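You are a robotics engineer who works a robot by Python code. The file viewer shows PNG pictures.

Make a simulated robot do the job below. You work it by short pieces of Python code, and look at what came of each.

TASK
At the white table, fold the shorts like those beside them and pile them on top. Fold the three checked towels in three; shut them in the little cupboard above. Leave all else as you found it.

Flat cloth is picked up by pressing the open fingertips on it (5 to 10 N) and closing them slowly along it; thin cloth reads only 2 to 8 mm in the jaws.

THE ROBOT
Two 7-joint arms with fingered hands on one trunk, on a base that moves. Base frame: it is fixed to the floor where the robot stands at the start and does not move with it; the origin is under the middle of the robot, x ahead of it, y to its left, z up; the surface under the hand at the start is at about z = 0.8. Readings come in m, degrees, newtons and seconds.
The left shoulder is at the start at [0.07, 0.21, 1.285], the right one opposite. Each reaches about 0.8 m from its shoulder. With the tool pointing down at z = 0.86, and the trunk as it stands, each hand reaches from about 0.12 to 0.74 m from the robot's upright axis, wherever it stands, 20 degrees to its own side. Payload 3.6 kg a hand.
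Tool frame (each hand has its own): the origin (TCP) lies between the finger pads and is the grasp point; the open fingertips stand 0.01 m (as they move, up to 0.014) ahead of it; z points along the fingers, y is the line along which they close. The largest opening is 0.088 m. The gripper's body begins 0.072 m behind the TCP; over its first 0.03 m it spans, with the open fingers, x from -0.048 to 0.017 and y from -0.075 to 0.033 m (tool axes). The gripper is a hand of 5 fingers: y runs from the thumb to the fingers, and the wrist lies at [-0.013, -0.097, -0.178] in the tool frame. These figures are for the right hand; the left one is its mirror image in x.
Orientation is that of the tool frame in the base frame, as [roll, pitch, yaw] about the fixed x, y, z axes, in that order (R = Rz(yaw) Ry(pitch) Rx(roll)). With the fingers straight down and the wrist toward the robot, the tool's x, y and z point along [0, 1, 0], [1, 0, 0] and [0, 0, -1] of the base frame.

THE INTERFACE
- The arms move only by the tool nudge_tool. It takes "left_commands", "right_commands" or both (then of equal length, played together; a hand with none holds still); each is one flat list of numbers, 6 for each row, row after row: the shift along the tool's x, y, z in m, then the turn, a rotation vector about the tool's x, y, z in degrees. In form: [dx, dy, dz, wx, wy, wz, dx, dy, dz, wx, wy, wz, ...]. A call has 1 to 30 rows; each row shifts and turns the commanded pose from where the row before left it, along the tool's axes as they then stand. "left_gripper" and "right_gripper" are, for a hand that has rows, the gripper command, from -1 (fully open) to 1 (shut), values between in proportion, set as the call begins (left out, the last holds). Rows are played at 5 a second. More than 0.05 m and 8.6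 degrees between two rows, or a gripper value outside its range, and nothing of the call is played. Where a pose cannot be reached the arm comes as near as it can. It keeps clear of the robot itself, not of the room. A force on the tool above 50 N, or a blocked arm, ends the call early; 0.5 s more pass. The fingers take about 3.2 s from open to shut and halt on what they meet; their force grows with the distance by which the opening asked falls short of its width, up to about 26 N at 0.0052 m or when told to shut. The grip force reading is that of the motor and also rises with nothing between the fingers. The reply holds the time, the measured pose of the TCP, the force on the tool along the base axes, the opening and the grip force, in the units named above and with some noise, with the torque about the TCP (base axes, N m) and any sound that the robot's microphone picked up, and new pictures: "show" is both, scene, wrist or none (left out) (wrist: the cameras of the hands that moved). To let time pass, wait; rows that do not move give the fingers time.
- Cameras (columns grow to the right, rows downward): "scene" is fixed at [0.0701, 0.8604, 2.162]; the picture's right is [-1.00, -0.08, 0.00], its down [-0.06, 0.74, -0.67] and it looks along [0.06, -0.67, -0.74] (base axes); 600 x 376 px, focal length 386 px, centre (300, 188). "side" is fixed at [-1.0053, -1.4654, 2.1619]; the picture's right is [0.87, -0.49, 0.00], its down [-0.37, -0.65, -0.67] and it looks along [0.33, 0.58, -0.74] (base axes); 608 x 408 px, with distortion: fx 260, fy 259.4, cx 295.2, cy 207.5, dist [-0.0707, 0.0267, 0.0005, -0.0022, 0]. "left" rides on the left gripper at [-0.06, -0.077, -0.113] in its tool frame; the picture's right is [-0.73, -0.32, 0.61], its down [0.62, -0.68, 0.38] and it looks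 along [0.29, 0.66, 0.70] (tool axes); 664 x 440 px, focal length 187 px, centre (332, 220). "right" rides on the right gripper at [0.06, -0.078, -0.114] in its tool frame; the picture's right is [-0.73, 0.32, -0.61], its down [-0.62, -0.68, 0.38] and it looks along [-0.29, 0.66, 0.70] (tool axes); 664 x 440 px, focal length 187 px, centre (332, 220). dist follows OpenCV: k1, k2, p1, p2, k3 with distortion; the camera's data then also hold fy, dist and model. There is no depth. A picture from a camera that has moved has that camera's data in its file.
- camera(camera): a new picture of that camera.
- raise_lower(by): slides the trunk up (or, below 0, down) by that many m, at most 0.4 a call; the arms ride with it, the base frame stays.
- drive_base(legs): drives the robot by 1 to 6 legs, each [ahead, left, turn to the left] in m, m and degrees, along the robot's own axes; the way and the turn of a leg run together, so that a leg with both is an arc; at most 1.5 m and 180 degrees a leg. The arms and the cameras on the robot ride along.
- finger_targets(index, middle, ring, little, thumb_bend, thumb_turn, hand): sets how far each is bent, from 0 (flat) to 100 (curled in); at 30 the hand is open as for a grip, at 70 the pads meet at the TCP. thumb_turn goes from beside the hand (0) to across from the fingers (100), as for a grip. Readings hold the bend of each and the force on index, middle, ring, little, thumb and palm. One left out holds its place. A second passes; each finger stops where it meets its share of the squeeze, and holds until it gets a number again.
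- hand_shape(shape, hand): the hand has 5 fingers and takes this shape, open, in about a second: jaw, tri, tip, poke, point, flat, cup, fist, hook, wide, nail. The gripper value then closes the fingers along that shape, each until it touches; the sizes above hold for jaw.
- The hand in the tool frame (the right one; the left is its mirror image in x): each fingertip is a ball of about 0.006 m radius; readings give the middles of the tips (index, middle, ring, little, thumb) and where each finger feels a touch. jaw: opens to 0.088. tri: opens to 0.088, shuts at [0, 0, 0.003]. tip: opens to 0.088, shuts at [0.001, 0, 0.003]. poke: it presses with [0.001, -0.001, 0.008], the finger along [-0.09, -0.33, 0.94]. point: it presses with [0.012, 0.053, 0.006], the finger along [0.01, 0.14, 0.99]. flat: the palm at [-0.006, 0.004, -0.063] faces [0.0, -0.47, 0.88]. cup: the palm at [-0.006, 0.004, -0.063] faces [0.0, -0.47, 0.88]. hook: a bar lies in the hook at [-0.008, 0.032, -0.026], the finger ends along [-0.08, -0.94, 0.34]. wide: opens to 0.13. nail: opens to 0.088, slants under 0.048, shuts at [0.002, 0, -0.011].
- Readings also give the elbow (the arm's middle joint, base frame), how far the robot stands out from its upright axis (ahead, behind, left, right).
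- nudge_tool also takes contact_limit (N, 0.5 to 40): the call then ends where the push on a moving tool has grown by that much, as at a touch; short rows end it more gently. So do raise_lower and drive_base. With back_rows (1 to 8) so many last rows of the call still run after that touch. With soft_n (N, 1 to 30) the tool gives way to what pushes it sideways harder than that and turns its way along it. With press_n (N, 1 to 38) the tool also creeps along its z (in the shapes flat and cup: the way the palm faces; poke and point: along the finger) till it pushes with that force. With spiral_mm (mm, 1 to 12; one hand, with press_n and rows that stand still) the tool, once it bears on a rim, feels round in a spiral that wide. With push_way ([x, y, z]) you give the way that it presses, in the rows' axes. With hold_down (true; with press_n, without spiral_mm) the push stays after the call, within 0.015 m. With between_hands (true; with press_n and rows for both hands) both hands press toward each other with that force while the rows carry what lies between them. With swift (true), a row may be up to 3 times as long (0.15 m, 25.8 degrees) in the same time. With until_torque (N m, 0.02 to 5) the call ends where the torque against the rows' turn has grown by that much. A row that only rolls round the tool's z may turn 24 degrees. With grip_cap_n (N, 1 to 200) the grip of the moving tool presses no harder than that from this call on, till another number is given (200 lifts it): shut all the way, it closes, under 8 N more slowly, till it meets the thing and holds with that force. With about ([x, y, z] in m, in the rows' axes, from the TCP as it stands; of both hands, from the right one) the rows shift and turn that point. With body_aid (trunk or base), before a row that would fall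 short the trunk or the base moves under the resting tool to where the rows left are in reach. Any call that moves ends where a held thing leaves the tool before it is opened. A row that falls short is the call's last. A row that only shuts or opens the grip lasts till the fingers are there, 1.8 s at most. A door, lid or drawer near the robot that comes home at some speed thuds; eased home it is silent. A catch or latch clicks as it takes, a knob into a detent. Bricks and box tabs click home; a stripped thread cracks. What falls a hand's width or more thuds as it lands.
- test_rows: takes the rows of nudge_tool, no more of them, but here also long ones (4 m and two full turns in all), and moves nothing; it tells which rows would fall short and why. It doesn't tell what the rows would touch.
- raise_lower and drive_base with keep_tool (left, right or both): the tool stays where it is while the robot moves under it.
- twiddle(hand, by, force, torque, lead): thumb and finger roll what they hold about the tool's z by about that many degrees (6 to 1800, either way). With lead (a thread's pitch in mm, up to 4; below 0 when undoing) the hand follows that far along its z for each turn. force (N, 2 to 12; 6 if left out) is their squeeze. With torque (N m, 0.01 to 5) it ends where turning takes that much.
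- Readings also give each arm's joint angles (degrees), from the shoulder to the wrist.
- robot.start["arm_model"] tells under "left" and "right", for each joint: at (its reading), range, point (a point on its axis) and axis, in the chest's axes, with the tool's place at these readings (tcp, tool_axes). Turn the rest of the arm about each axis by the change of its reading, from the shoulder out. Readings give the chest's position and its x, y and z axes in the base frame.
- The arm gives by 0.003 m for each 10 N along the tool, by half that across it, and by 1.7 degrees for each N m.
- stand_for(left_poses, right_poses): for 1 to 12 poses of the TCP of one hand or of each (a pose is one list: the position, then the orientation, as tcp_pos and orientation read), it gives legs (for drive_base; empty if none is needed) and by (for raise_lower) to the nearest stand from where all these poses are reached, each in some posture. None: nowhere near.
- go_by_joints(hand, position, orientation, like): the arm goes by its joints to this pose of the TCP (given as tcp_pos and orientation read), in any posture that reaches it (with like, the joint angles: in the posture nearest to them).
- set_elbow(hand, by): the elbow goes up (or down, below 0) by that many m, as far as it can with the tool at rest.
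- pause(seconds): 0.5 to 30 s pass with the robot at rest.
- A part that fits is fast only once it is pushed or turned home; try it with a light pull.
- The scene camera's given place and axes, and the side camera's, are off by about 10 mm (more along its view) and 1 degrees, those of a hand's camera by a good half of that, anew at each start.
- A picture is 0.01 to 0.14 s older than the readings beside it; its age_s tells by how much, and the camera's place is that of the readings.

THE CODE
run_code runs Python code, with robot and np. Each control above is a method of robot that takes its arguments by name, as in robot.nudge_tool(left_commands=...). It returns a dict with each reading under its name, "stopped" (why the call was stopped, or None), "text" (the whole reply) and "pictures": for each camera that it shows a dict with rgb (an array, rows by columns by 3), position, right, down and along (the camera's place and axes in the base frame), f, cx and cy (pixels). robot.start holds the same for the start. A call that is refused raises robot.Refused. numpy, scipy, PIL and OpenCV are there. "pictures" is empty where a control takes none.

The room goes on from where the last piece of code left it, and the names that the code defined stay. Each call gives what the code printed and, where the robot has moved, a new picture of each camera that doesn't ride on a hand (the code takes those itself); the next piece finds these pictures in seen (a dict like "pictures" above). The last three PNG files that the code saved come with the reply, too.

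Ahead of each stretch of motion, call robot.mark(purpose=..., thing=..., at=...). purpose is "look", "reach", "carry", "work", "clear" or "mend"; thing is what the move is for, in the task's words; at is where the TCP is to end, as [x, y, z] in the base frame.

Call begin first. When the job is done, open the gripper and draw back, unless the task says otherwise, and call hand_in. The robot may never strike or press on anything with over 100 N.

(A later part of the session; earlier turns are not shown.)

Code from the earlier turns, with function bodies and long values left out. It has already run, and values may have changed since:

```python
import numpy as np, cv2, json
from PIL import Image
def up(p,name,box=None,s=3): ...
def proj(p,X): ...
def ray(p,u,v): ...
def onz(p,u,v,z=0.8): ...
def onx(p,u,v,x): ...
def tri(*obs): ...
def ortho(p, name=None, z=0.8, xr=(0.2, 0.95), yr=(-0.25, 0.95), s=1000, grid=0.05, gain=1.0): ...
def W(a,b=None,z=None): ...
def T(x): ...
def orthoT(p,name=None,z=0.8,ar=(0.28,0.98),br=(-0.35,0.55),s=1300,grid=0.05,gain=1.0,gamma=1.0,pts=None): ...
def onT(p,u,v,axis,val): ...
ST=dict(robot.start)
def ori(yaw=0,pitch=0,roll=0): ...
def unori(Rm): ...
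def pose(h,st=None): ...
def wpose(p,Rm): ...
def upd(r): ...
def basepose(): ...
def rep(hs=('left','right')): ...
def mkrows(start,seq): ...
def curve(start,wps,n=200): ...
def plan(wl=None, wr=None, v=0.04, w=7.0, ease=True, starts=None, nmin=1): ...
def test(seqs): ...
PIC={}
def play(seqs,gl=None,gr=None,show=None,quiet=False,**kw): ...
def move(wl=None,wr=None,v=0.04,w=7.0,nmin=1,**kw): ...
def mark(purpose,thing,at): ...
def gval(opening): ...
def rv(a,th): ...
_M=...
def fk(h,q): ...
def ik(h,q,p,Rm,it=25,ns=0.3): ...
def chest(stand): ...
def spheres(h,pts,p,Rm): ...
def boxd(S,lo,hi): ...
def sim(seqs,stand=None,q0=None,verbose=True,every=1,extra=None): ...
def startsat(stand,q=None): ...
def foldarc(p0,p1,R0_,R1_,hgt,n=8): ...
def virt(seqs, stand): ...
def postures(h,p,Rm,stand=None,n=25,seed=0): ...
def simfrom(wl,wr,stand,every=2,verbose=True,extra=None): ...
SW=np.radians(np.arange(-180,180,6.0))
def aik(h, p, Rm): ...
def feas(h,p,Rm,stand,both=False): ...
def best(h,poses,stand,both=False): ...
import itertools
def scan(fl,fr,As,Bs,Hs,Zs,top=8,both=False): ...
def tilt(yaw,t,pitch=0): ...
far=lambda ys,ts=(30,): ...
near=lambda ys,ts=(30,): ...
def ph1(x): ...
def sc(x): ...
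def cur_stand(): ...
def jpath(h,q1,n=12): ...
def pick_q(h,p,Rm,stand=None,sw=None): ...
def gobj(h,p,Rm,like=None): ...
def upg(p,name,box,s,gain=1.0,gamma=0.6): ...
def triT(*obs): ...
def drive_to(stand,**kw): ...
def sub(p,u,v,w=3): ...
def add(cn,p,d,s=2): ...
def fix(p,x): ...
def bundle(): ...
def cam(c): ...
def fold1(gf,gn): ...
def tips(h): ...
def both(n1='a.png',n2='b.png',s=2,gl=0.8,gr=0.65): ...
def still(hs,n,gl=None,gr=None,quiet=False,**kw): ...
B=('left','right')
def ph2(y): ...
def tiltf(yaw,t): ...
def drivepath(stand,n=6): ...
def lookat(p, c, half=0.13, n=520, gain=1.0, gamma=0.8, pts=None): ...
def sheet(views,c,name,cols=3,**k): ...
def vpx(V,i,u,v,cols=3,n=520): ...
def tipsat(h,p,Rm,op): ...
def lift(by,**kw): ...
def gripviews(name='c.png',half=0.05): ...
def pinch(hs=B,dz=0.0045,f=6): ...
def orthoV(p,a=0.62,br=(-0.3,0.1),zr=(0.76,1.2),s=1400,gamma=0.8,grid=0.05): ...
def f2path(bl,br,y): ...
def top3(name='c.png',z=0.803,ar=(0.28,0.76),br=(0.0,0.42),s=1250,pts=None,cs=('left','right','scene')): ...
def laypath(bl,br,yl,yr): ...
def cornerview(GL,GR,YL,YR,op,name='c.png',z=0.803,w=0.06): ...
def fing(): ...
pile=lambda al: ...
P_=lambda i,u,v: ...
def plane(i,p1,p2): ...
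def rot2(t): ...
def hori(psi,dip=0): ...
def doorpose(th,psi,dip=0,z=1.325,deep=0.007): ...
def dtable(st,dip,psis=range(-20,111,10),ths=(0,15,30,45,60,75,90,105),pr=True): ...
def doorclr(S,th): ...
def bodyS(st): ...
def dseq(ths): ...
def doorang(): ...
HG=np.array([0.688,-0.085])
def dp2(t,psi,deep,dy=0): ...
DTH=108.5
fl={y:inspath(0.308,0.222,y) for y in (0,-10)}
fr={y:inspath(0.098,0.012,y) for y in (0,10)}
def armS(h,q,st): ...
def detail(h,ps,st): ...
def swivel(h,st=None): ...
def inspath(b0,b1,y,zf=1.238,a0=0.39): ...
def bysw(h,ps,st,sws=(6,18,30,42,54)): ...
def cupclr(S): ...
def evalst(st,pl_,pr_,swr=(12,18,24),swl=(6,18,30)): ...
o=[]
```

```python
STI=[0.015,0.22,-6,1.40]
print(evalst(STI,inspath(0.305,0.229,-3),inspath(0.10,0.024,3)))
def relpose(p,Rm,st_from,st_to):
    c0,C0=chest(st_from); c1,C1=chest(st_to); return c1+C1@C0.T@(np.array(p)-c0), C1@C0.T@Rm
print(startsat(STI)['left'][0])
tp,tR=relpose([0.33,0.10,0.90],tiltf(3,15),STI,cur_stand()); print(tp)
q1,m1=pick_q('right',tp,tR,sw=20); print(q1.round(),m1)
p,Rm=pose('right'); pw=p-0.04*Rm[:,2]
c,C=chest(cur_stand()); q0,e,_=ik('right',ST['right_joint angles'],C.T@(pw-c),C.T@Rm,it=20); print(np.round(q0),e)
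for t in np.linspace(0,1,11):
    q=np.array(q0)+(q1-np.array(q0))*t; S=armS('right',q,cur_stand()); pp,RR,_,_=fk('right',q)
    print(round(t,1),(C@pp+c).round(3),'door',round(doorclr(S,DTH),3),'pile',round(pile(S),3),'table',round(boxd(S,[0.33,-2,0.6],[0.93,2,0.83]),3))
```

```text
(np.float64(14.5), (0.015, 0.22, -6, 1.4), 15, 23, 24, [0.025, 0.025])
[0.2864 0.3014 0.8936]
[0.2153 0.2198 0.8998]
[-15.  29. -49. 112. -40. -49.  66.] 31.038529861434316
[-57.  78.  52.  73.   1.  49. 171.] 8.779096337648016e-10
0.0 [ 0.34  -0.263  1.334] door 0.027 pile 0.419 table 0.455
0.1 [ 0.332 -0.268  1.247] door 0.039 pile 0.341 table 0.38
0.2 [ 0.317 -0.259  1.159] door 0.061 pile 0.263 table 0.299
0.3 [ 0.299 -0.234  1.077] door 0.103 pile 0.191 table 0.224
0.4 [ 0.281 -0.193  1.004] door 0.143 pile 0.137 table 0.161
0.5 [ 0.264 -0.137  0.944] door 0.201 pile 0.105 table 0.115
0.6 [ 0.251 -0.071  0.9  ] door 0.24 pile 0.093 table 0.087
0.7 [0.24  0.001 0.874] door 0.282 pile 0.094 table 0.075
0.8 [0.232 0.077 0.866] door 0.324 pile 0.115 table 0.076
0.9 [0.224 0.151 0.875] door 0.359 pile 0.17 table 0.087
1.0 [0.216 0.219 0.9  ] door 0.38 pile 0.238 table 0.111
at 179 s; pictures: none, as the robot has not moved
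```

```python
p,Rm=pose('right'); play({'right':[(p-d*Rm[:,2],Rm) for d in (0.012,0.03,0.042)]},quiet=True)
mark('reach','red checked towel',[0.39,0.2,0.812])
r=gobj('right',tp,tR,like=q1); rep(); print(r['stopped'],swivel('right'))
if not r['stopped']:
    drive_to(STI); rep()
    top3(ar=(0.28,0.66),br=(0.0,0.40),z=0.81)
    s=cam('scene'); Image.fromarray(orthoT(s,z=1.541,ar=(0.25,0.80),br=(-0.30,0.10),s=1400,grid=0.05,pts=[[*HG,1.541]])).save('b.png')
```

```text
t 182.9 stopped None base [-0.1078  0.3161 -1.7   ] chestz 1.3994
  left [0.16   0.4173 0.8927] ypr [-13.3  27.8   5.3] F [-0.7 -0.2 -0.8] open 0.0304 gf 0.1 ff [0.1, 0.0, 0.1, 0.1, 0.0, 0.1] elb [-0.074  0.698  1.15 ] q [-14.2, 39.2, -67.6, 107.4, -73.8, -59.2, 98.9]
  right [0.2147 0.2212 0.9008] ypr [ 7.4 14.9 -0.6] F [1.3 0.2 0.5] open 0.0252 gf 0.2 ff [0.0, 0.0, 0.0, 0.1, 0.1, 0.0] elb [-0.107 -0.021  1.125] q [-17.3, 27.9, -46.4, 112.4, -40.8, -47.8, 64.2]
None (np.int64(0), np.float64(12.0), np.float64(11.0))
t 184.8 stopped None base [ 0.0201  0.2176 -5.6   ] chestz 1.3993
  left [0.2939 0.3015 0.8924] ypr [-17.6  27.8   5.3] F [-1.  -0.6 -0.6] open 0.0304 gf 0.1 ff [0.0, 0.1, 0.0, 0.1, 0.1, 0.1] elb [0.08  0.598 1.15 ] q [-14.2, 39.2, -67.6, 107.4, -73.8, -59.2, 98.9]
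  right [0.3335 0.1016 0.8999] ypr [ 3.1 14.8 -0.6] F [0.8 0.5 0.3] open 0.0252 gf 0.0 ff [0.0, 0.0, 0.0, 0.0, 0.0, 0.0] elb [-0.007 -0.115  1.125] q [-17.3, 27.9, -46.3, 112.3, -40.9, -47.8, 64.2]
at 185 s; pictures: scene, side, c.png, b.png
```

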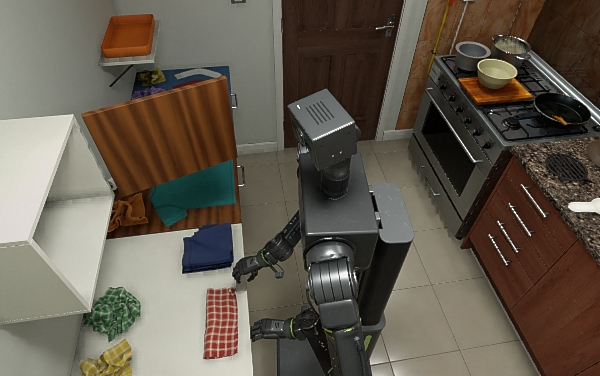

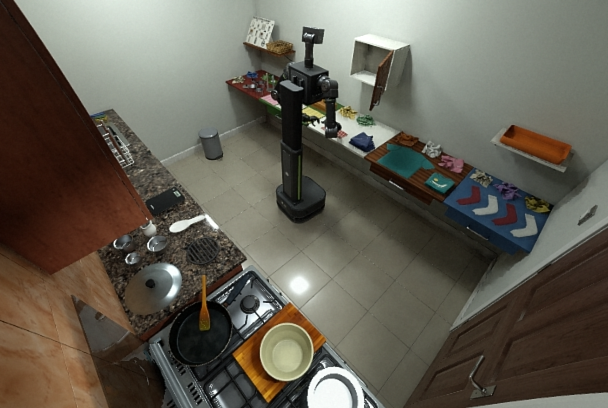

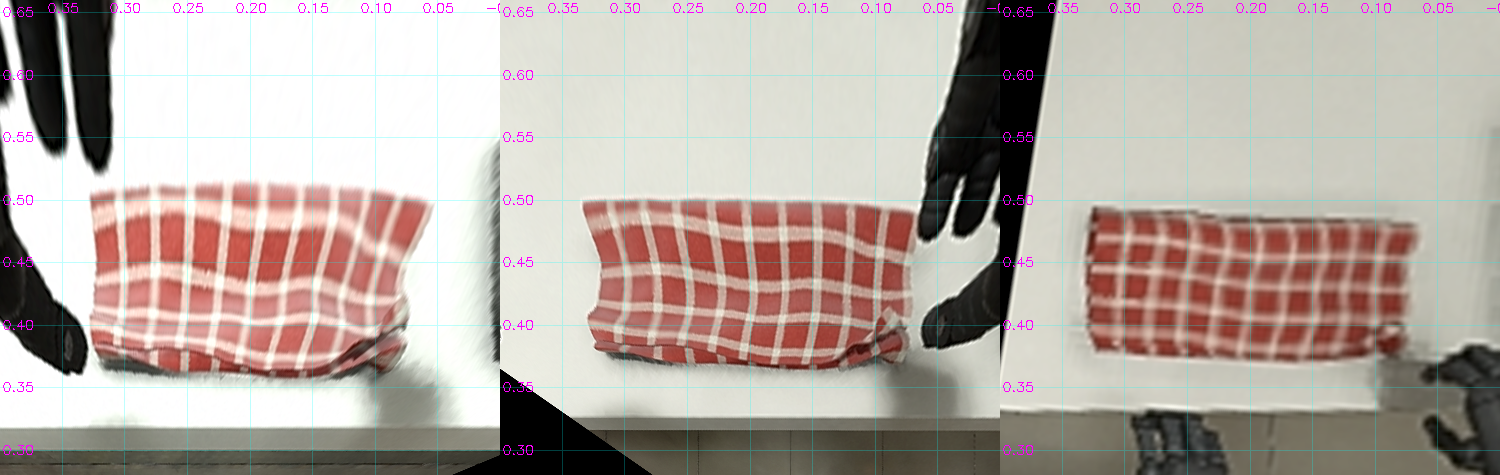

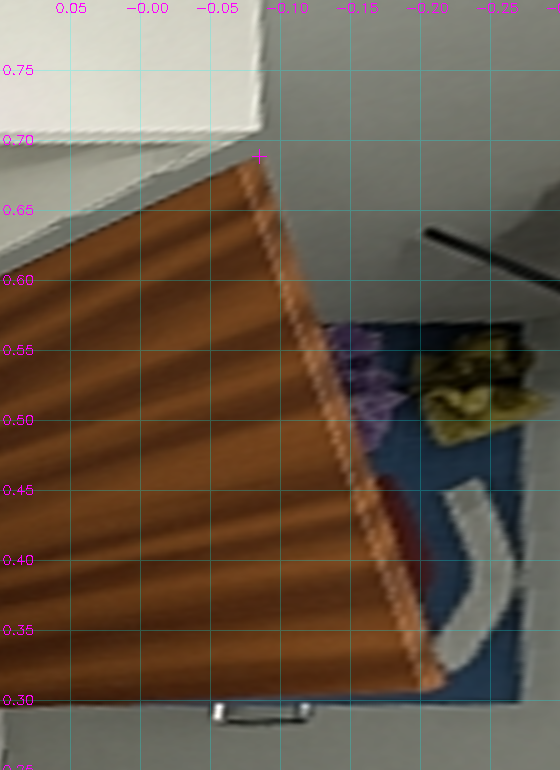

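```python
op=0.034
GL=np.array([0.392,0.305,0.817]); GR=np.array([0.387,0.103,0.817])
wl=[(GL+[-0.012,0,0.04],tiltf(-5,11)),(GL,tiltf(-3,8))]; wr=[(GR+[-0.008,0,0.04],tiltf(3,10)),(GR,tiltf(3,8))]
sq=plan(wl,wr,v=0.03,w=6); t=test(sq); print(t[:100]); res,q=sim(sq,extra=pile)
if t.startswith('every'):
    mark('reach','red checked towel',(GL+GR)/2)
    play(sq,gl=gval(op),gr=gval(op),grip_cap_n=10); fing(); gripviews('b.png',0.05); print(swivel('left'),swivel('right'))
```

```text
every row is in reach
left fingertips at the last pose, as now bent (base frame): [[0.327, 0.39, 0.8
 err 0.000 margin 27 arms 0.050 cup 0.399 body 0.038 table 0.071 extra 0.065 | qL [ -9.  23. -44.  91. -36. -46.  73.] qR [ -4.  20. -47.  88. -31. -41.  62.]
t 187.5 stopped None base [ 0.0202  0.2175 -5.6   ] chestz 1.3995
  left [0.3913 0.3056 0.8169] ypr [-3.2  8.1  0.5] F [ 0.6 -0.9  0.4] open 0.0343 gf 0.2 ff [0.1, 0.1, 0.0, 0.1, 0.0, 0.0] elb [0.141 0.546 1.119] q [0.0, 29.0, -58.9, 91.7, -34.4, -52.4, 85.2]
  right [0.3865 0.1033 0.8167] ypr [ 3.   8.  -0.3] F [ 0.7 -0.1  0.6] open 0.0347 gf 0.0 ff [0.1, 0.1, 0.0, 0.1, 0.0, 0.0] elb [ 0.057 -0.079  1.103] q [-4.9, 19.5, -46.3, 88.1, -31.0, -39.7, 61.3]
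left 0.2 0.0343 [[-0.0044, 0.0234, 0.0032], [0.0086, 0.0228, 0.0032], [-0.0006, -0.0228, 0.0018]]
right 0.0 0.0347 [[0.0052, 0.0221, 0.0033], [-0.0081, 0.0233, 0.0037], [0.0006, -0.0242, 0.0014]]
(np.int64(0), np.float64(42.0), np.float64(9.0)) (np.int64(0), np.float64(24.0), np.float64(8.0))
at 188 s; pictures: scene, side, b.png
```

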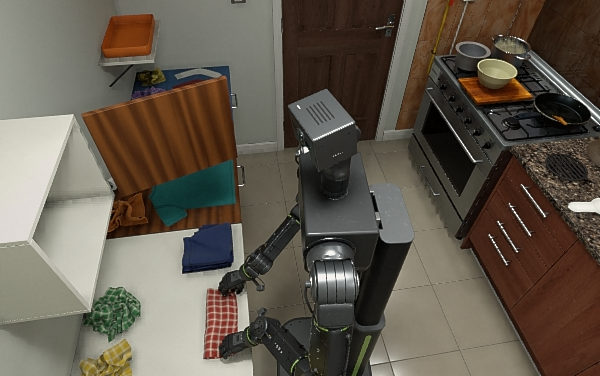

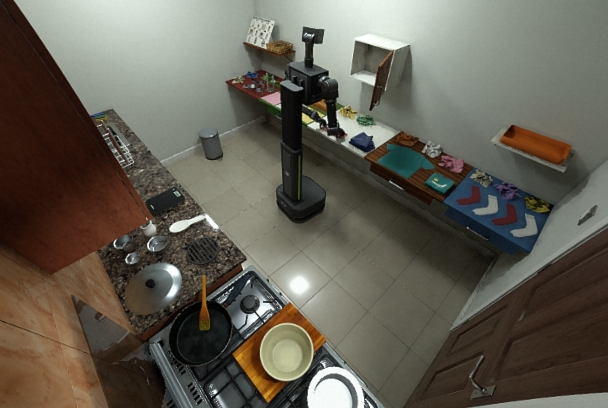

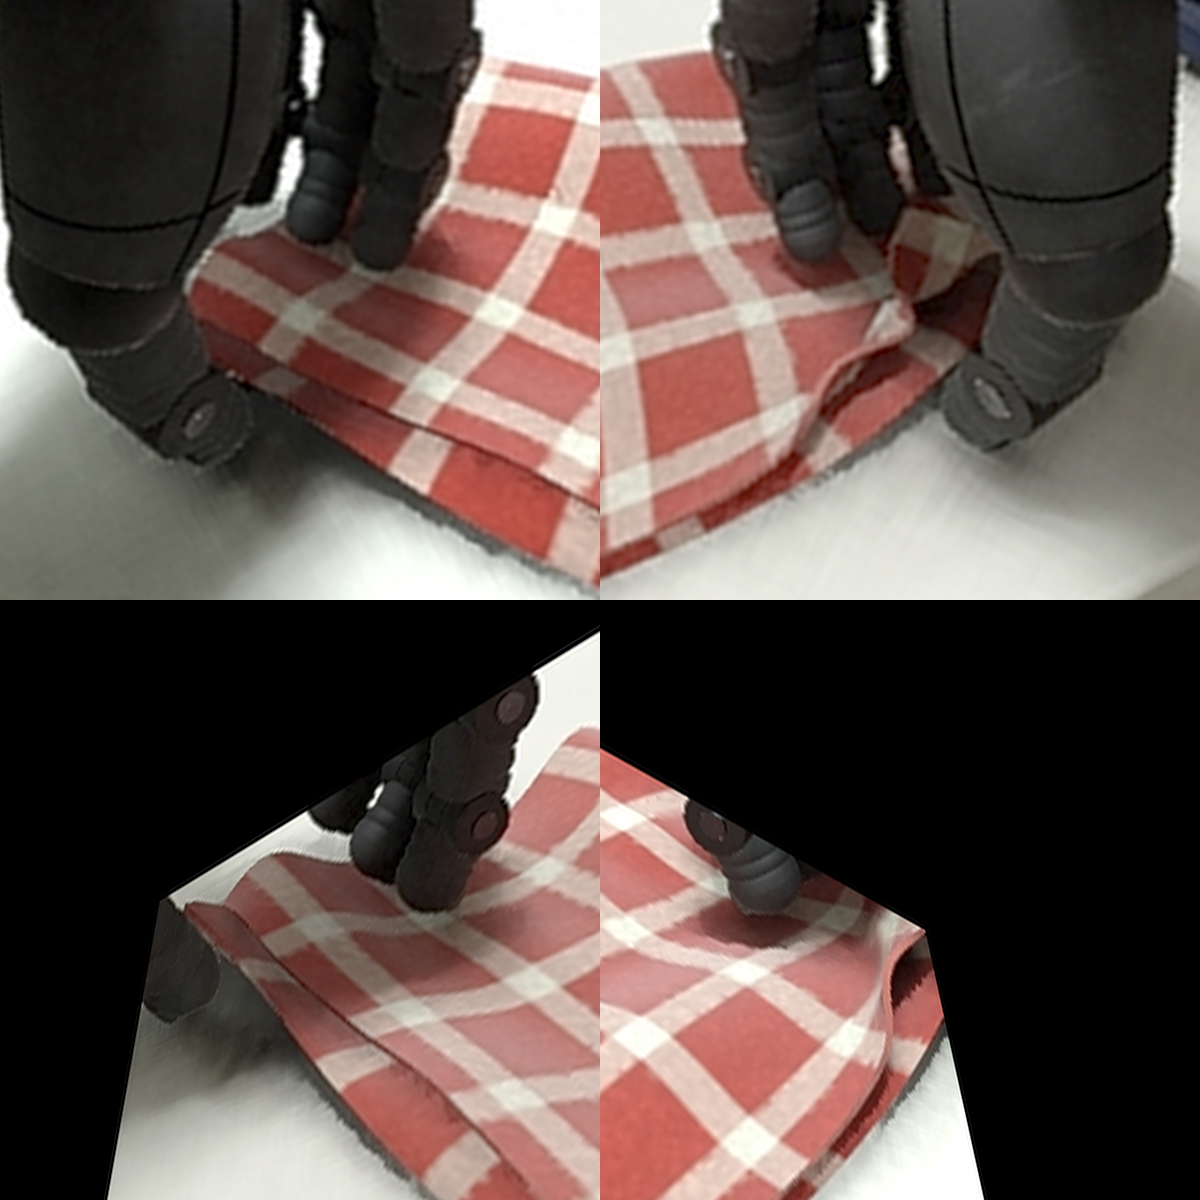

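```python
pinch(B,dz=0.0048,f=4); fing(); gripviews('b.png',0.05)
pl,pr=pose('left')[0],pose('right')[0]
WL=inspath(pl[1],0.228,-3,a0=pl[0])[1:]; WR=inspath(pr[1],0.025,3,a0=pl[0])[1:]
sq=plan(WL,WR,v=0.04,w=7); print(len(sq['left']),test(sq)[:300])
```

```text
[('left', np.float64(0.8137), 9.9), ('right', np.float64(0.8125), 11.1)]
t 191.8 stopped None base [ 0.0201  0.2175 -5.6   ] chestz 1.3995
  left [0.39   0.3057 0.8143] ypr [-3.2  8.2  0.5] F [ 0.7 -0.2  5.5] open 0.0 gf 10.2 ff [0.1, 0.0, 0.1, 0.1, 0.1, 0.0] elb [0.141 0.544 1.118] q [-0.2, 28.6, -58.7, 90.9, -34.9, -51.9, 85.5]
  right [0.3864 0.1032 0.8123] ypr [ 3.1  8.  -0.4] F [-0.   0.3  3.5] open 0.0 gf 10.3 ff [0.0, 0.1, 0.0, 0.1, 0.1, 0.0] elb [ 0.057 -0.076  1.102] q [-4.8, 19.0, -46.0, 86.8, -31.6, -38.8, 61.7]
left 10.2 0.0 [[-0.0041, 0.0021, 0.0042], [0.0081, 0.0043, 0.0048], [-0.0002, -0.0105, 0.0043]]
right 10.3 0.0 [[0.0023, 0.0034, 0.0032], [-0.009, 0.005, 0.0039], [-0.0036, -0.0075, 0.0036]]
27 every row is in reach
left fingertips at the last pose, as now bent (base frame): [[0.666, 0.398, 1.257], [0.664, 0.411, 1.257], [0.654, 0.423, 1.257], [0.645, 0.434, 1.265], [0.656, 0.401, 1.247]]
right fingertips at the last pose, as now bent (base frame): [[0.711, 0.204, 1.259], [0.716, 0.195, 1.
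at 192 s; pictures: scene, side, b.png
```

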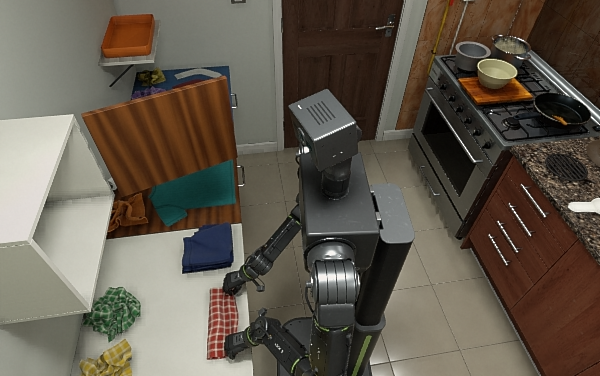

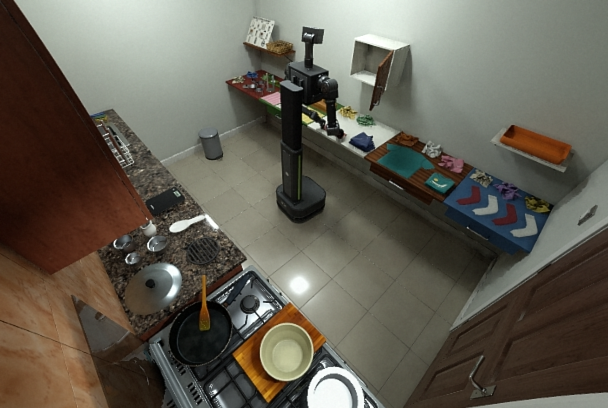

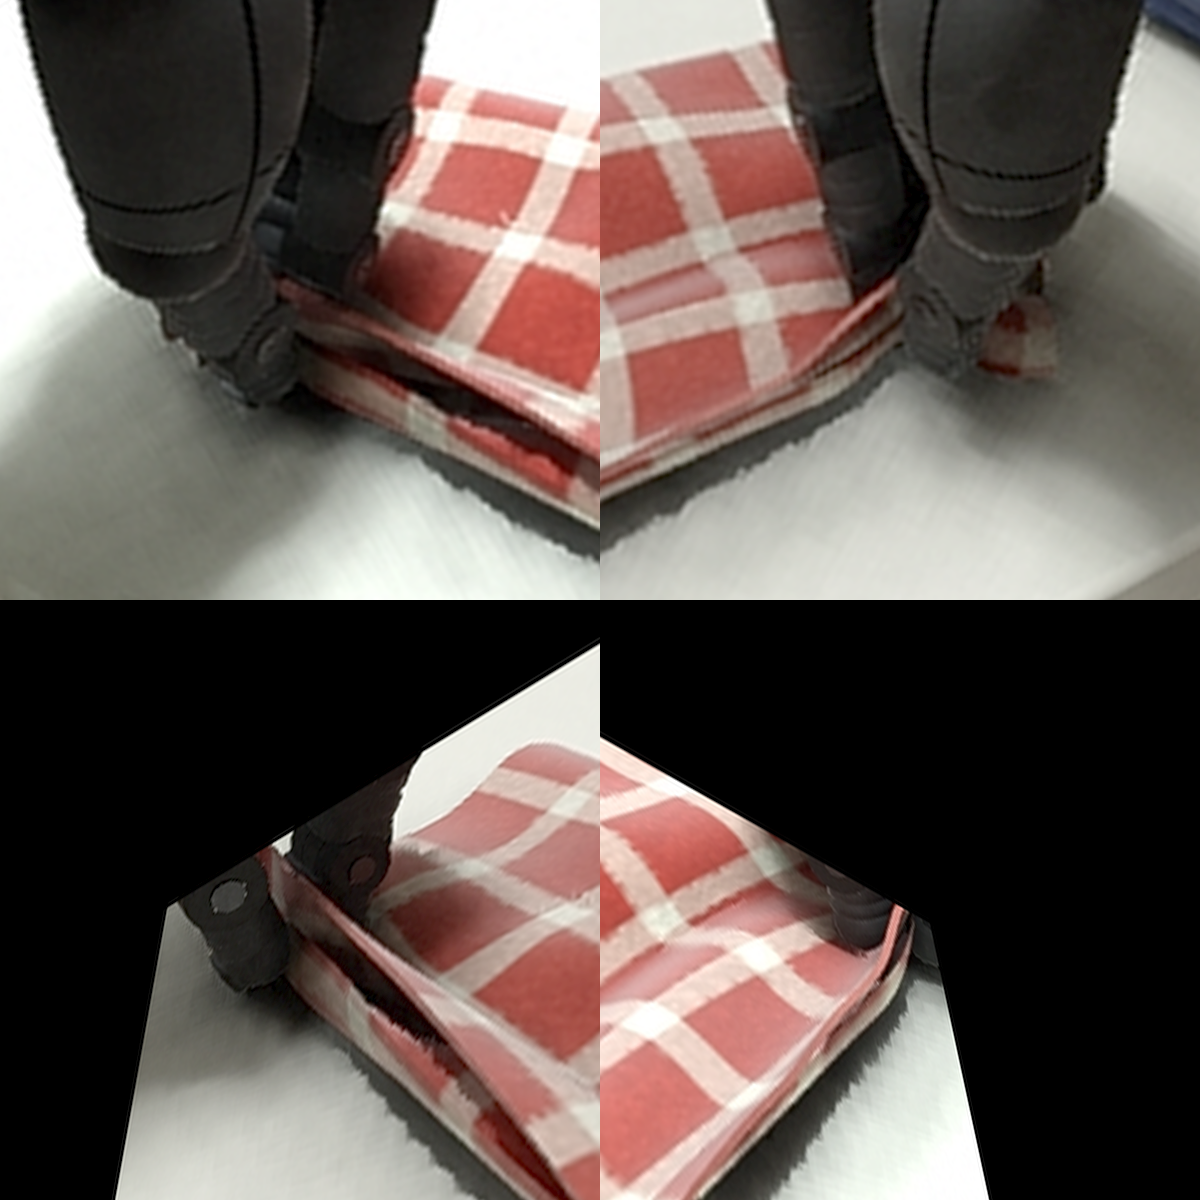

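```python
mark('carry','red checked towel',[0.735,0.127,1.26])
move([(pl+[0.008,0,0.042],tiltf(-3,11))],[(pr+[0.012,0,0.044],tiltf(3,11))],v=0.025,quiet=True); fing(); gripviews('b.png',0.07)
```

```text
left 9.9 0.0 [[-0.0041, 0.0021, 0.0042], [0.0079, 0.0019, 0.0041], [-0.0007, -0.0089, 0.004]]
right 10.3 0.0 [[0.0023, 0.0034, 0.0032], [-0.009, 0.005, 0.0039], [-0.0036, -0.0075, 0.0036]]
at 193 s; pictures: scene, side, b.png
```

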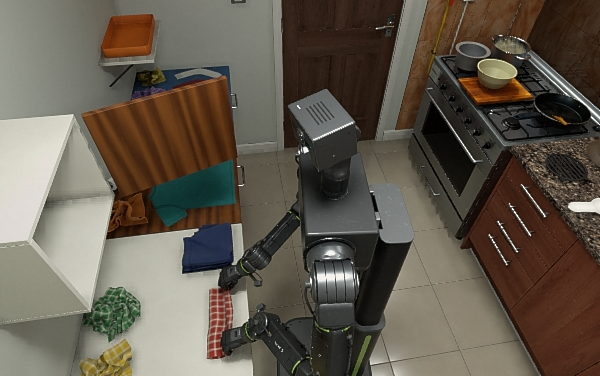

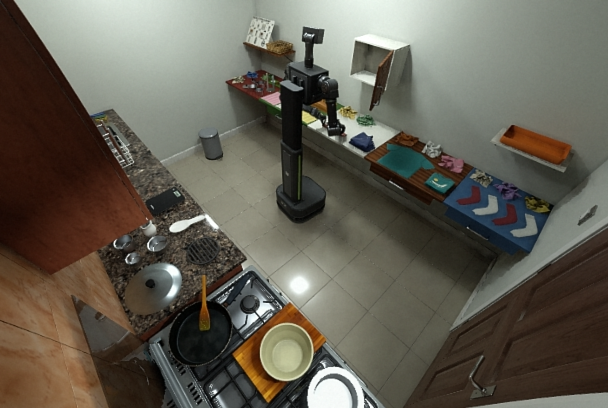

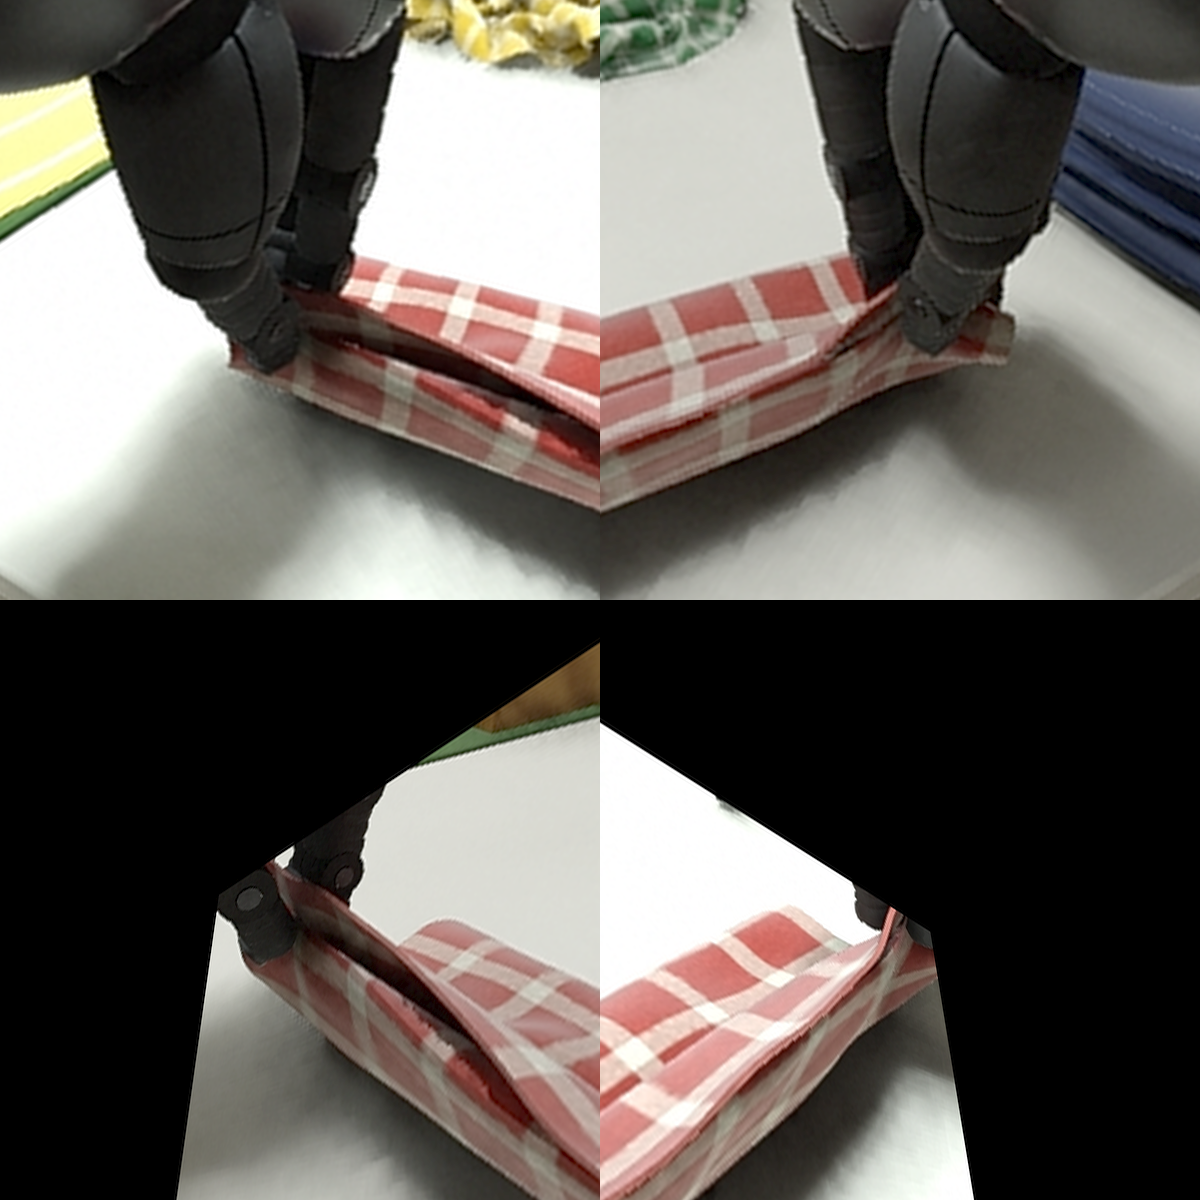

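```python
def nowclr():
    st=cur_stand(); o={}
    for h in B:
        S=armS(h,np.array(ST[h+'_joint angles']),st); o[h]=(round(float(doorclr(S,DTH)),3),round(float(cupclr(S)),3),float(swivel(h)[1]))
    print('door/cup/swivel',o)
def pl2(prof,bl,br,y=3): return [([a,b1,z],tiltf(-y,t)) for (a,z,t),b1 in zip(prof,bl)],[([a,b1,z],tiltf(y,t)) for (a,z,t),b1 in zip(prof,br)]
prof=[(0.445,0.96,19),(0.58,1.16,40),(0.625,1.27,47)]
bl=[0.297,0.258,0.24]; WL,WR=pl2(prof,bl,[x-0.204 for x in bl])
sq=plan(WL,WR,v=0.04,w=7); t=test(sq); print(len(sq['left']),t[:100])
if t.startswith('every'):
    play(sq); fing(); nowclr(); both()
```

```text
14 every row is in reach
left fingertips at the last pose, as now bent (base frame): [[0.553, 0.384, 1.
t 196.6 stopped None base [ 0.0201  0.2175 -5.6   ] chestz 1.3996
  left [0.6249 0.2423 1.2706] ypr [-3.8 46.9  2.6] F [-1.4 -0.2 -1.3] open 0.0 gf 9.7 ff [0.0, 0.1, 0.1, 0.0, 0.0, 0.1] elb [0.298 0.465 1.157] q [32.1, 15.1, -38.2, 117.7, -25.9, -71.8, 43.9]
  right [0.6236 0.0382 1.271 ] ypr [ 4.4 47.  -3.5] F [2.9 1.1 1.6] open 0.0 gf 10.0 ff [0.1, 0.0, 0.1, 0.0, 0.1, 0.0] elb [ 0.229 -0.143  1.18 ] q [33.3, 27.9, -33.9, 116.9, -6.2, -56.7, 41.2]
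left 9.7 0.0 [[-0.0046, 0.0045, 0.0038], [0.0082, 0.0029, 0.0038], [-0.0003, -0.0091, 0.0025]]
right 10.0 0.0 [[0.0023, 0.0034, 0.0032], [-0.0094, 0.0039, 0.0037], [-0.0036, -0.0075, 0.0036]]
door/cup/swivel {'left': (0.284, 0.068, 30.0), 'right': (0.036, 0.081, 42.0)}
at 197 s; pictures: scene, side, a.png, b.png
```

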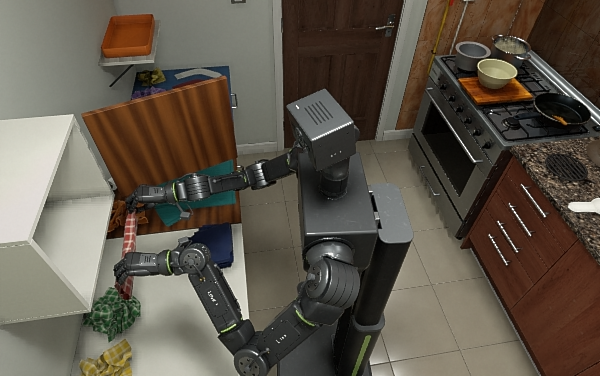

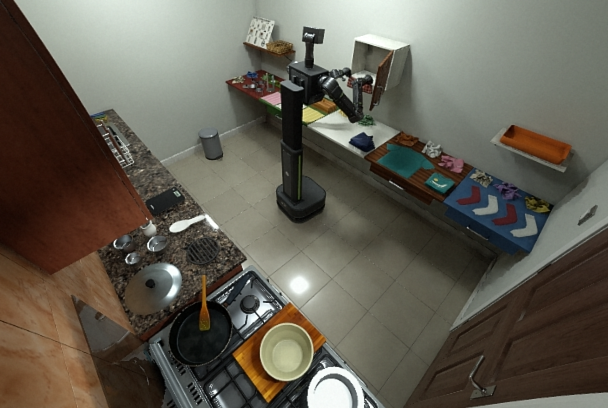

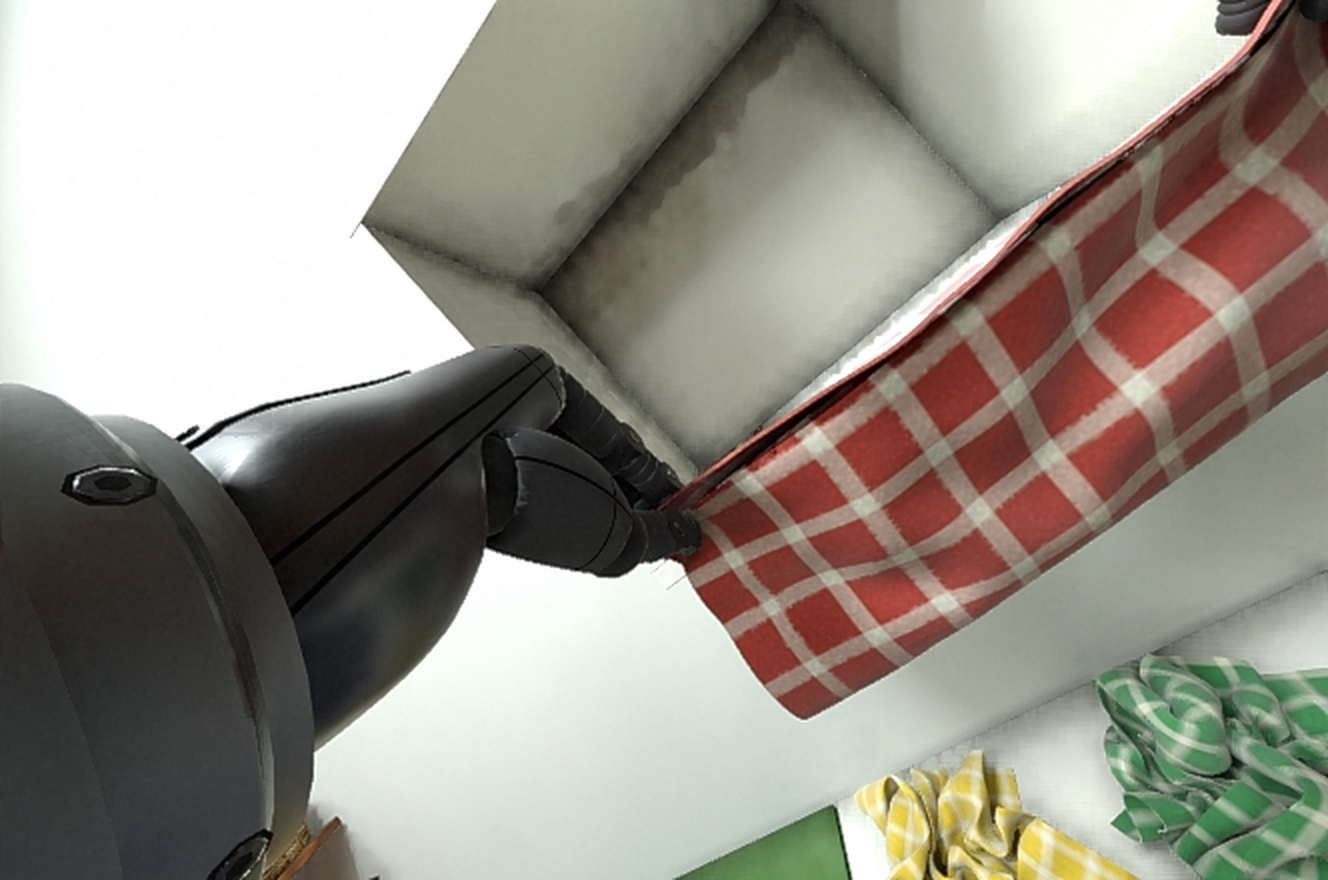

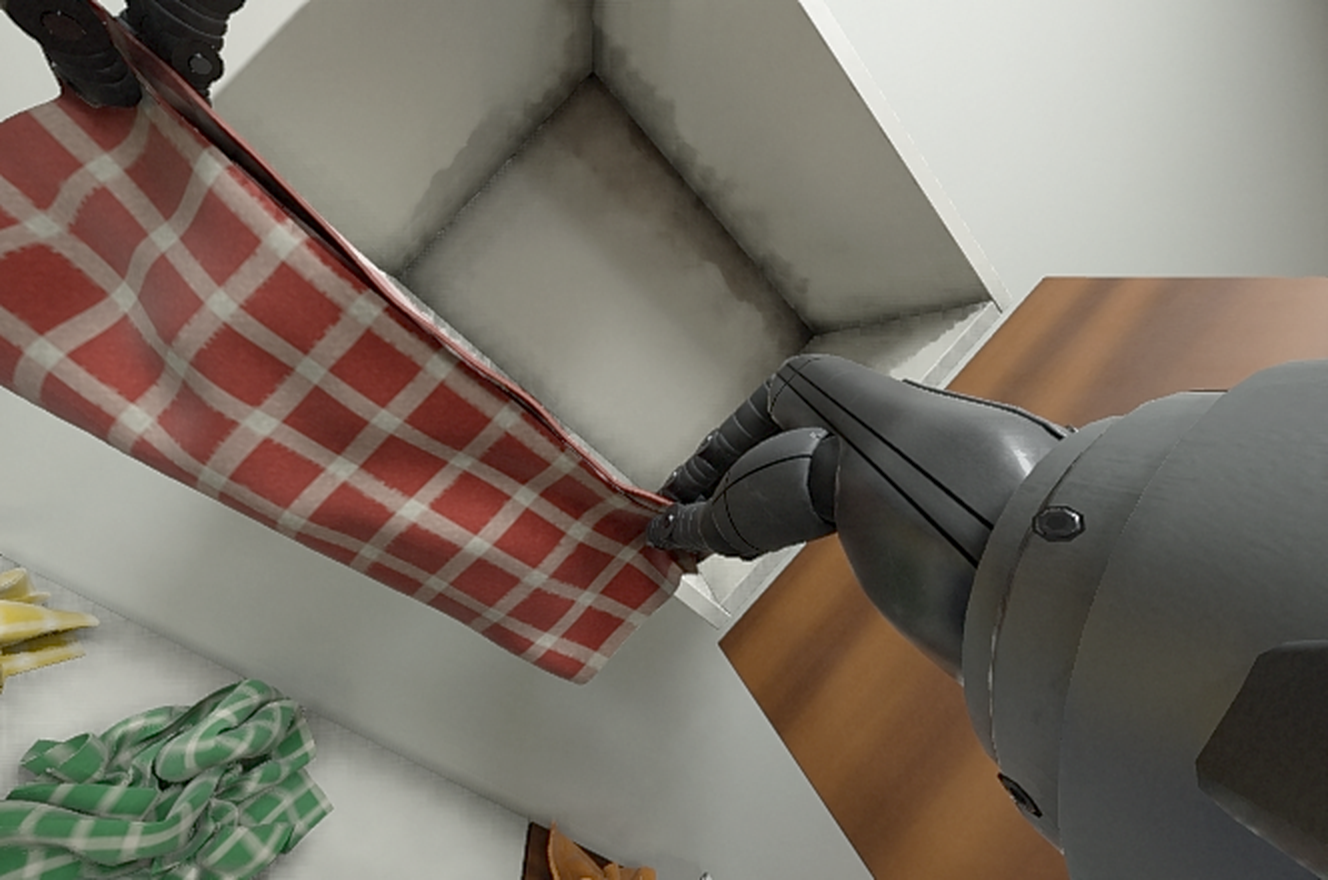

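```python
l,r=PIC['left'],PIC['right']; CL1,CR1=l,r
print('top left back',triT((l,270,145),(r,297,36.5)))
print('bottom left back',triT((l,350,235),(r,199,138.5)))
print('bottom right back',onT(l,501.5,109,1,-0.068),' top right back',onT(r,406,166.5,1,-0.068))
print('front: top left',onT(l,182,111,0,0.703),'top right',onT(r,495,150,0,0.703),'bottom right',onT(r,362,304,0,0.703))
print('strip bottom',onT(l,402,359,0,0.635),onT(r,291,342,0,0.635),onT(l,402,359,0,0.65),onT(r,291,342,0,0.65))
prof=[(0.66,1.372,53),(0.74,1.378,54),(0.85,1.37,54),(0.80,1.305,52),(0.738,1.262,48)]
WL,WR=pl2(prof,[0.229]*5,[0.025]*5); sq=plan(WL,WR,v=0.035,w=7)
def simd(sq,q0=None,st=None):
    st=st or cur_stand(); c,C=chest(st); q=dict(q0 or {h:ST[h+'_joint angles'] for h in B}); o=[]
    for i in range(len(next(iter(sq.values())))):
        row=[]
        for h in sq:
            p,Rm=sq[h][i]; q[h],e,pts=ik(h,q[h],C.T@(p-c),C.T@Rm,it=14); S=spheres(h,pts@C.T+c,p,Rm); rg=_M[h][5]
            row+=[e,np.minimum(q[h]-rg[:,0],rg[:,1]-q[h]).min(),doorclr(S,DTH),doorclr(S[:9],DTH),cupclr(S)]
        o.append(row)
    o=np.array(o)
    for k,h in enumerate(sq): print(h,'err %.3f margin %.0f door %.3f (elbow %.3f) cup %.3f'%(o[:,5*k].max(),*o[:,5*k+1:5*k+5].min(0)))
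    return o,q
simd(sq)
for sw in (6,18,30):
    qr,m=pick_q('right',*pose('right'),sw=sw); S=armS('right',qr,cur_stand()); print(sw,m,S[5,:3].round(3)); simd({'right':sq['right']},q0={'right':qr})
```

```text
top left back (array([0.9292, 0.2988, 1.5308]), [[0.5, 0.4], [0.4, -0.8]])
bottom left back (array([0.9318, 0.3026, 1.2384]), [[0.4, 0.4], [0.5, -0.5]])
bottom right back [ 0.9118 -0.068   1.2374]  top right back [ 0.9215 -0.068   1.5235]
front: top left [0.703  0.2982 1.5219] top right [ 0.703  -0.0681  1.5186] bottom right [ 0.703  -0.0734  1.2364]
strip bottom [0.635  0.2656 1.1654] [0.635  0.0073 1.1856] [0.65   0.2734 1.1526] [ 0.65   -0.0012  1.1756]
left err 0.000 margin 12 door 0.220 (elbow 0.388) cup 0.007
right err 0.000 margin 21 door -0.004 (elbow -0.004) cup 0.008
6 24.666166622581905 [ 0.213 -0.016  1.127]
right err 0.000 margin 21 door 0.014 (elbow 0.014) cup 0.008
18 26.403741471394035 [ 0.218 -0.065  1.137]
right err 0.000 margin 21 door 0.012 (elbow 0.012) cup 0.008
30 25.45689019356655 [ 0.225 -0.11   1.157]
right err 0.000 margin 21 door 0.009 (elbow 0.009) cup 0.008
at 197 s; pictures: none, as the robot has not moved
```

```python
def cupclr(S):
    return min(boxd(S,[0.703,-0.086,1.22],[0.93,0.315,1.238]),boxd(S,[0.703,-0.086,1.522],[0.93,0.315,1.542]),boxd(S,[0.703,-0.086,1.22],[0.93,-0.069,1.542]),boxd(S,[0.703,0.298,1.22],[0.93,0.315,1.542]),boxd(S,[0.915,-0.086,1.22],[0.93,0.315,1.542]))
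def simv(h,seq,q0,st=None):
    st=st or cur_stand(); c,C=chest(st); q=q0
    for p,Rm in seq:
        q,e,pts=ik(h,q,C.T@(p-c),C.T@Rm,it=14); S=spheres(h,pts@C.T+c,p,Rm)
        d=[doorclr(S[i:i+1],DTH) for i in range(len(S))]; u=[cupclr(S[i:i+1]) for i in range(len(S))]
        print(p.round(3),'elb',S[5,:3].round(3),'wr',S[11,:3].round(3),'door %.3f #%d cup %.3f #%d'%(min(d),np.argmin(d),min(u),np.argmin(u)),np.round(q))
qr,m=pick_q('right',*pose('right'),sw=12); simv('right',sq['right'],qr); simv('left',sq['left'],np.array(ST['left_joint angles']))
```

```text
[0.624 0.036 1.288] elb [ 0.226 -0.063  1.141] wr [0.428 0.019 1.336] door 0.078 #15 cup 0.087 #15 [ 27.  11. -18. 117.  -3. -56.  17.]
[0.629 0.031 1.321] elb [ 0.246 -0.081  1.16 ] wr [0.432 0.014 1.364] door 0.073 #15 cup 0.090 #15 [ 32.  14. -19. 117.  -1. -59.  20.]
[0.641 0.027 1.352] elb [ 0.266 -0.094  1.181] wr [0.442 0.01  1.39 ] door 0.055 #5 cup 0.080 #15 [ 38.  16. -21. 115.   1. -60.  22.]
[0.665 0.025 1.373] elb [ 0.283 -0.1    1.201] wr [0.465 0.007 1.403] door 0.039 #5 cup 0.065 #15 [ 43.  17. -23. 109.   1. -56.  24.]
[0.699 0.025 1.377] elb [ 0.299 -0.099  1.219] wr [0.499 0.007 1.405] door 0.032 #5 cup 0.054 #15 [ 48.  17. -25. 100.   1. -51.  26.]
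[0.733 0.025 1.378] elb [ 0.315 -0.095  1.238] wr [0.532 0.007 1.405] door 0.031 #5 cup 0.046 #14 [ 52.  16. -28.  90.   1. -46.  28.]
[0.767 0.025 1.378] elb [ 0.33  -0.088  1.26 ] wr [0.566 0.007 1.404] door 0.033 #5 cup 0.044 #14 [ 58.  14. -30.  80.   1. -40.  30.]
[0.801 0.025 1.376] elb [ 0.346 -0.076  1.285] wr [0.6   0.007 1.403] door 0.037 #12 cup 0.038 #13 [ 63.  12. -33.  67.   1. -33.  31.]
[0.834 0.025 1.374] elb [ 0.361 -0.058  1.317] wr [0.634 0.007 1.401] door 0.031 #12 cup 0.034 #12 [ 70.   9. -36.  51.   1. -25.  33.]
[0.841 0.025 1.355] elb [ 0.362 -0.053  1.319] wr [0.641 0.007 1.384] door 0.029 #11 cup 0.033 #12 [ 70.   8. -38.  47.  -1. -22.  36.]
[0.821 0.025 1.328] elb [ 0.348 -0.07   1.288] wr [0.621 0.007 1.36 ] door 0.032 #12 cup 0.038 #12 [ 64.  11. -39.  57.  -4. -26.  40.]
[0.798 0.025 1.303] elb [ 0.332 -0.086  1.262] wr [0.599 0.007 1.337] door 0.034 #5 cup 0.038 #13 [ 58.  15. -39.  66.  -6. -29.  42.]
[0.771 0.025 1.282] elb [ 0.314 -0.102  1.242] wr [0.573 0.007 1.323] door 0.024 #5 cup 0.026 #17 [ 54.  18. -40.  75.  -5. -34.  44.]
[0.748 0.025 1.268] elb [ 0.299 -0.115  1.229] wr [0.552 0.007 1.313] door 0.017 #5 cup 0.013 #17 [ 50.  21. -40.  82.  -5. -37.  45.]
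[0.738 0.025 1.262] elb [ 0.293 -0.121  1.225] wr [0.542 0.007 1.31 ] door 0.013 #5 cup 0.008 #17 [ 49.  22. -40.  85.  -5. -39.  45.]
[0.625 0.24  1.287] elb [0.285 0.426 1.146] wr [0.429 0.258 1.336] door 0.281 #16 cup 0.065 #15 [ 29.   7. -31. 117. -27. -68.  34.]
[0.63  0.236 1.321] elb [0.292 0.397 1.152] wr [0.433 0.253 1.365] door 0.275 #16 cup 0.063 #15 [ 31.   2. -27. 117. -27. -69.  27.]
[0.641 0.231 1.352] elb [0.309 0.383 1.167] wr [0.443 0.249 1.39 ] door 0.268 #16 cup 0.058 #15 [ 36.  -1. -26. 114. -26. -69.  25.]
[0.665 0.229 1.373] elb [0.329 0.386 1.185] wr [0.465 0.247 1.403] door 0.258 #16 cup 0.044 #15 [ 41.   0. -26. 109. -25. -66.  27.]
[0.699 0.229 1.377] elb [0.347 0.395 1.203] wr [0.499 0.247 1.405] door 0.248 #16 cup 0.029 #15 [ 45.   2. -27. 101. -23. -63.  31.]
[0.733 0.229 1.378] elb [0.364 0.403 1.224] wr [0.532 0.247 1.405] door 0.237 #16 cup 0.022 #14 [ 50.   4. -29.  93. -22. -58.  35.]
[0.767 0.229 1.378] elb [0.379 0.408 1.248] wr [0.566 0.247 1.404] door 0.227 #16 cup 0.019 #14 [ 56.   6. -31.  83. -21. -53.  40.]
[0.801 0.229 1.376] elb [0.392 0.407 1.274] wr [0.6   0.247 1.403] door 0.221 #16 cup 0.013 #13 [ 61.   6. -35.  72. -21. -48.  45.]
[0.834 0.229 1.374] elb [0.403 0.398 1.304] wr [0.634 0.247 1.401] door 0.220 #16 cup 0.010 #12 [ 67.   5. -38.  58. -21. -41.  51.]
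[0.841 0.229 1.355] elb [0.404 0.399 1.306] wr [0.641 0.247 1.384] door 0.221 #16 cup 0.008 #12 [ 68.   5. -42.  55. -22. -39.  56.]
[0.821 0.229 1.328] elb [0.395 0.416 1.282] wr [0.621 0.247 1.36 ] door 0.220 #16 cup 0.013 #13 [ 63.   8. -44.  63. -22. -43.  58.]
[0.798 0.229 1.303] elb [0.385 0.43  1.259] wr [0.599 0.247 1.337] door 0.222 #16 cup 0.014 #13 [ 59.  11. -45.  71. -23. -47.  59.]
[0.771 0.229 1.282] elb [0.373 0.442 1.239] wr [0.573 0.247 1.322] door 0.226 #16 cup 0.019 #14 [ 54.  13. -45.  79. -22. -52.  58.]
[0.748 0.229 1.268] elb [0.361 0.449 1.222] wr [0.552 0.247 1.313] door 0.232 #16 cup 0.013 #17 [ 50.  14. -45.  85. -22. -55.  57.]
[0.738 0.229 1.262] elb [0.354 0.449 1.213] wr [0.542 0.247 1.31 ] door 0.235 #16 cup 0.008 #17 [ 48.  14. -43.  87. -23. -56.  55.]
at 197 s; pictures: none, as the robot has not moved
```

```python
r=upd(robot.set_elbow(hand='right',by=-0.052)); rep(('right',)); nowclr(); fing()
prof=[(0.648,1.355,52),(0.70,1.368,54)]
WL=[([a,0.227,z],tiltf(1,t)) for a,z,t in prof]; WR=[([a,0.023,z],tiltf(2,t)) for a,z,t in prof]
sq=plan(WL,WR,v=0.035,w=7); t=test(sq); print(t[:60]); o,q=simd(sq)
if t.startswith('every') and o[:,[2,4,7,9]].min()>0.02:
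    play(sq); nowclr(); fing(); both()
```

```text
t 198.5 stopped None base [ 0.0202  0.2175 -5.6   ] chestz 1.3997
  right [0.6239 0.0374 1.2708] ypr [ 4.4 47.  -3.5] F [2.8 1.  1.2] open 0.0 gf 9.8 ff [0.1, 0.0, 0.0, 0.0, 0.0, 0.0] elb [ 0.213 -0.045  1.131] q [23.5, 7.8, -15.8, 116.8, -3.4, -54.6, 13.1]
door/cup/swivel {'left': (0.284, 0.068, 30.0), 'right': (0.081, 0.08, 12.0)}
left 10.3 0.0 [[-0.0046, 0.0045, 0.0038], [0.0082, 0.0029, 0.0038], [-0.0003, -0.0091, 0.0025]]
right 9.8 0.0 [[0.0023, 0.0034, 0.0032], [-0.0094, 0.0039, 0.0037], [-0.0036, -0.0075, 0.0036]]
every row is in reach
left fingertips at the last pose, as n
left err 0.000 margin 13 door 0.240 (elbow 0.410) cup 0.030
right err 0.000 margin 22 door 0.030 (elbow 0.030) cup 0.051
t 200.3 stopped None base [ 0.0201  0.2175 -5.6   ] chestz 1.399
  left [0.6995 0.2272 1.3686] ypr [ 1.5 53.9 -1. ] F [-2.1 -0.5 -0.5] open 0.0 gf 9.7 ff [0.0, 0.0, 0.0, 0.1, 0.0, 0.1] elb [0.356 0.416 1.21 ] q [47.4, 6.7, -33.4, 101.8, -26.0, -66.7, 42.0]
  right [0.6997 0.0238 1.3681] ypr [ 3.8 53.9 -2.7] F [2.2 0.5 0.9] open 0.0 gf 9.5 ff [0.0, 0.0, 0.1, 0.0, 0.0, 0.0] elb [ 0.294 -0.083  1.204] q [44.6, 13.6, -21.4, 101.2, 0.3, -50.5, 22.5]
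door/cup/swivel {'left': (0.242, 0.031, 30.0), 'right': (0.05, 0.054, 24.0)}
left 9.7 0.0 [[-0.0046, 0.0045, 0.0038], [0.0082, 0.0029, 0.0038], [-0.0003, -0.0091, 0.0025]]
right 9.5 0.0 [[0.0023, 0.0034, 0.0032], [-0.0094, 0.0039, 0.0037], [-0.0036, -0.0075, 0.0036]]
at 200 s; pictures: scene, side, a.png, b.png
```

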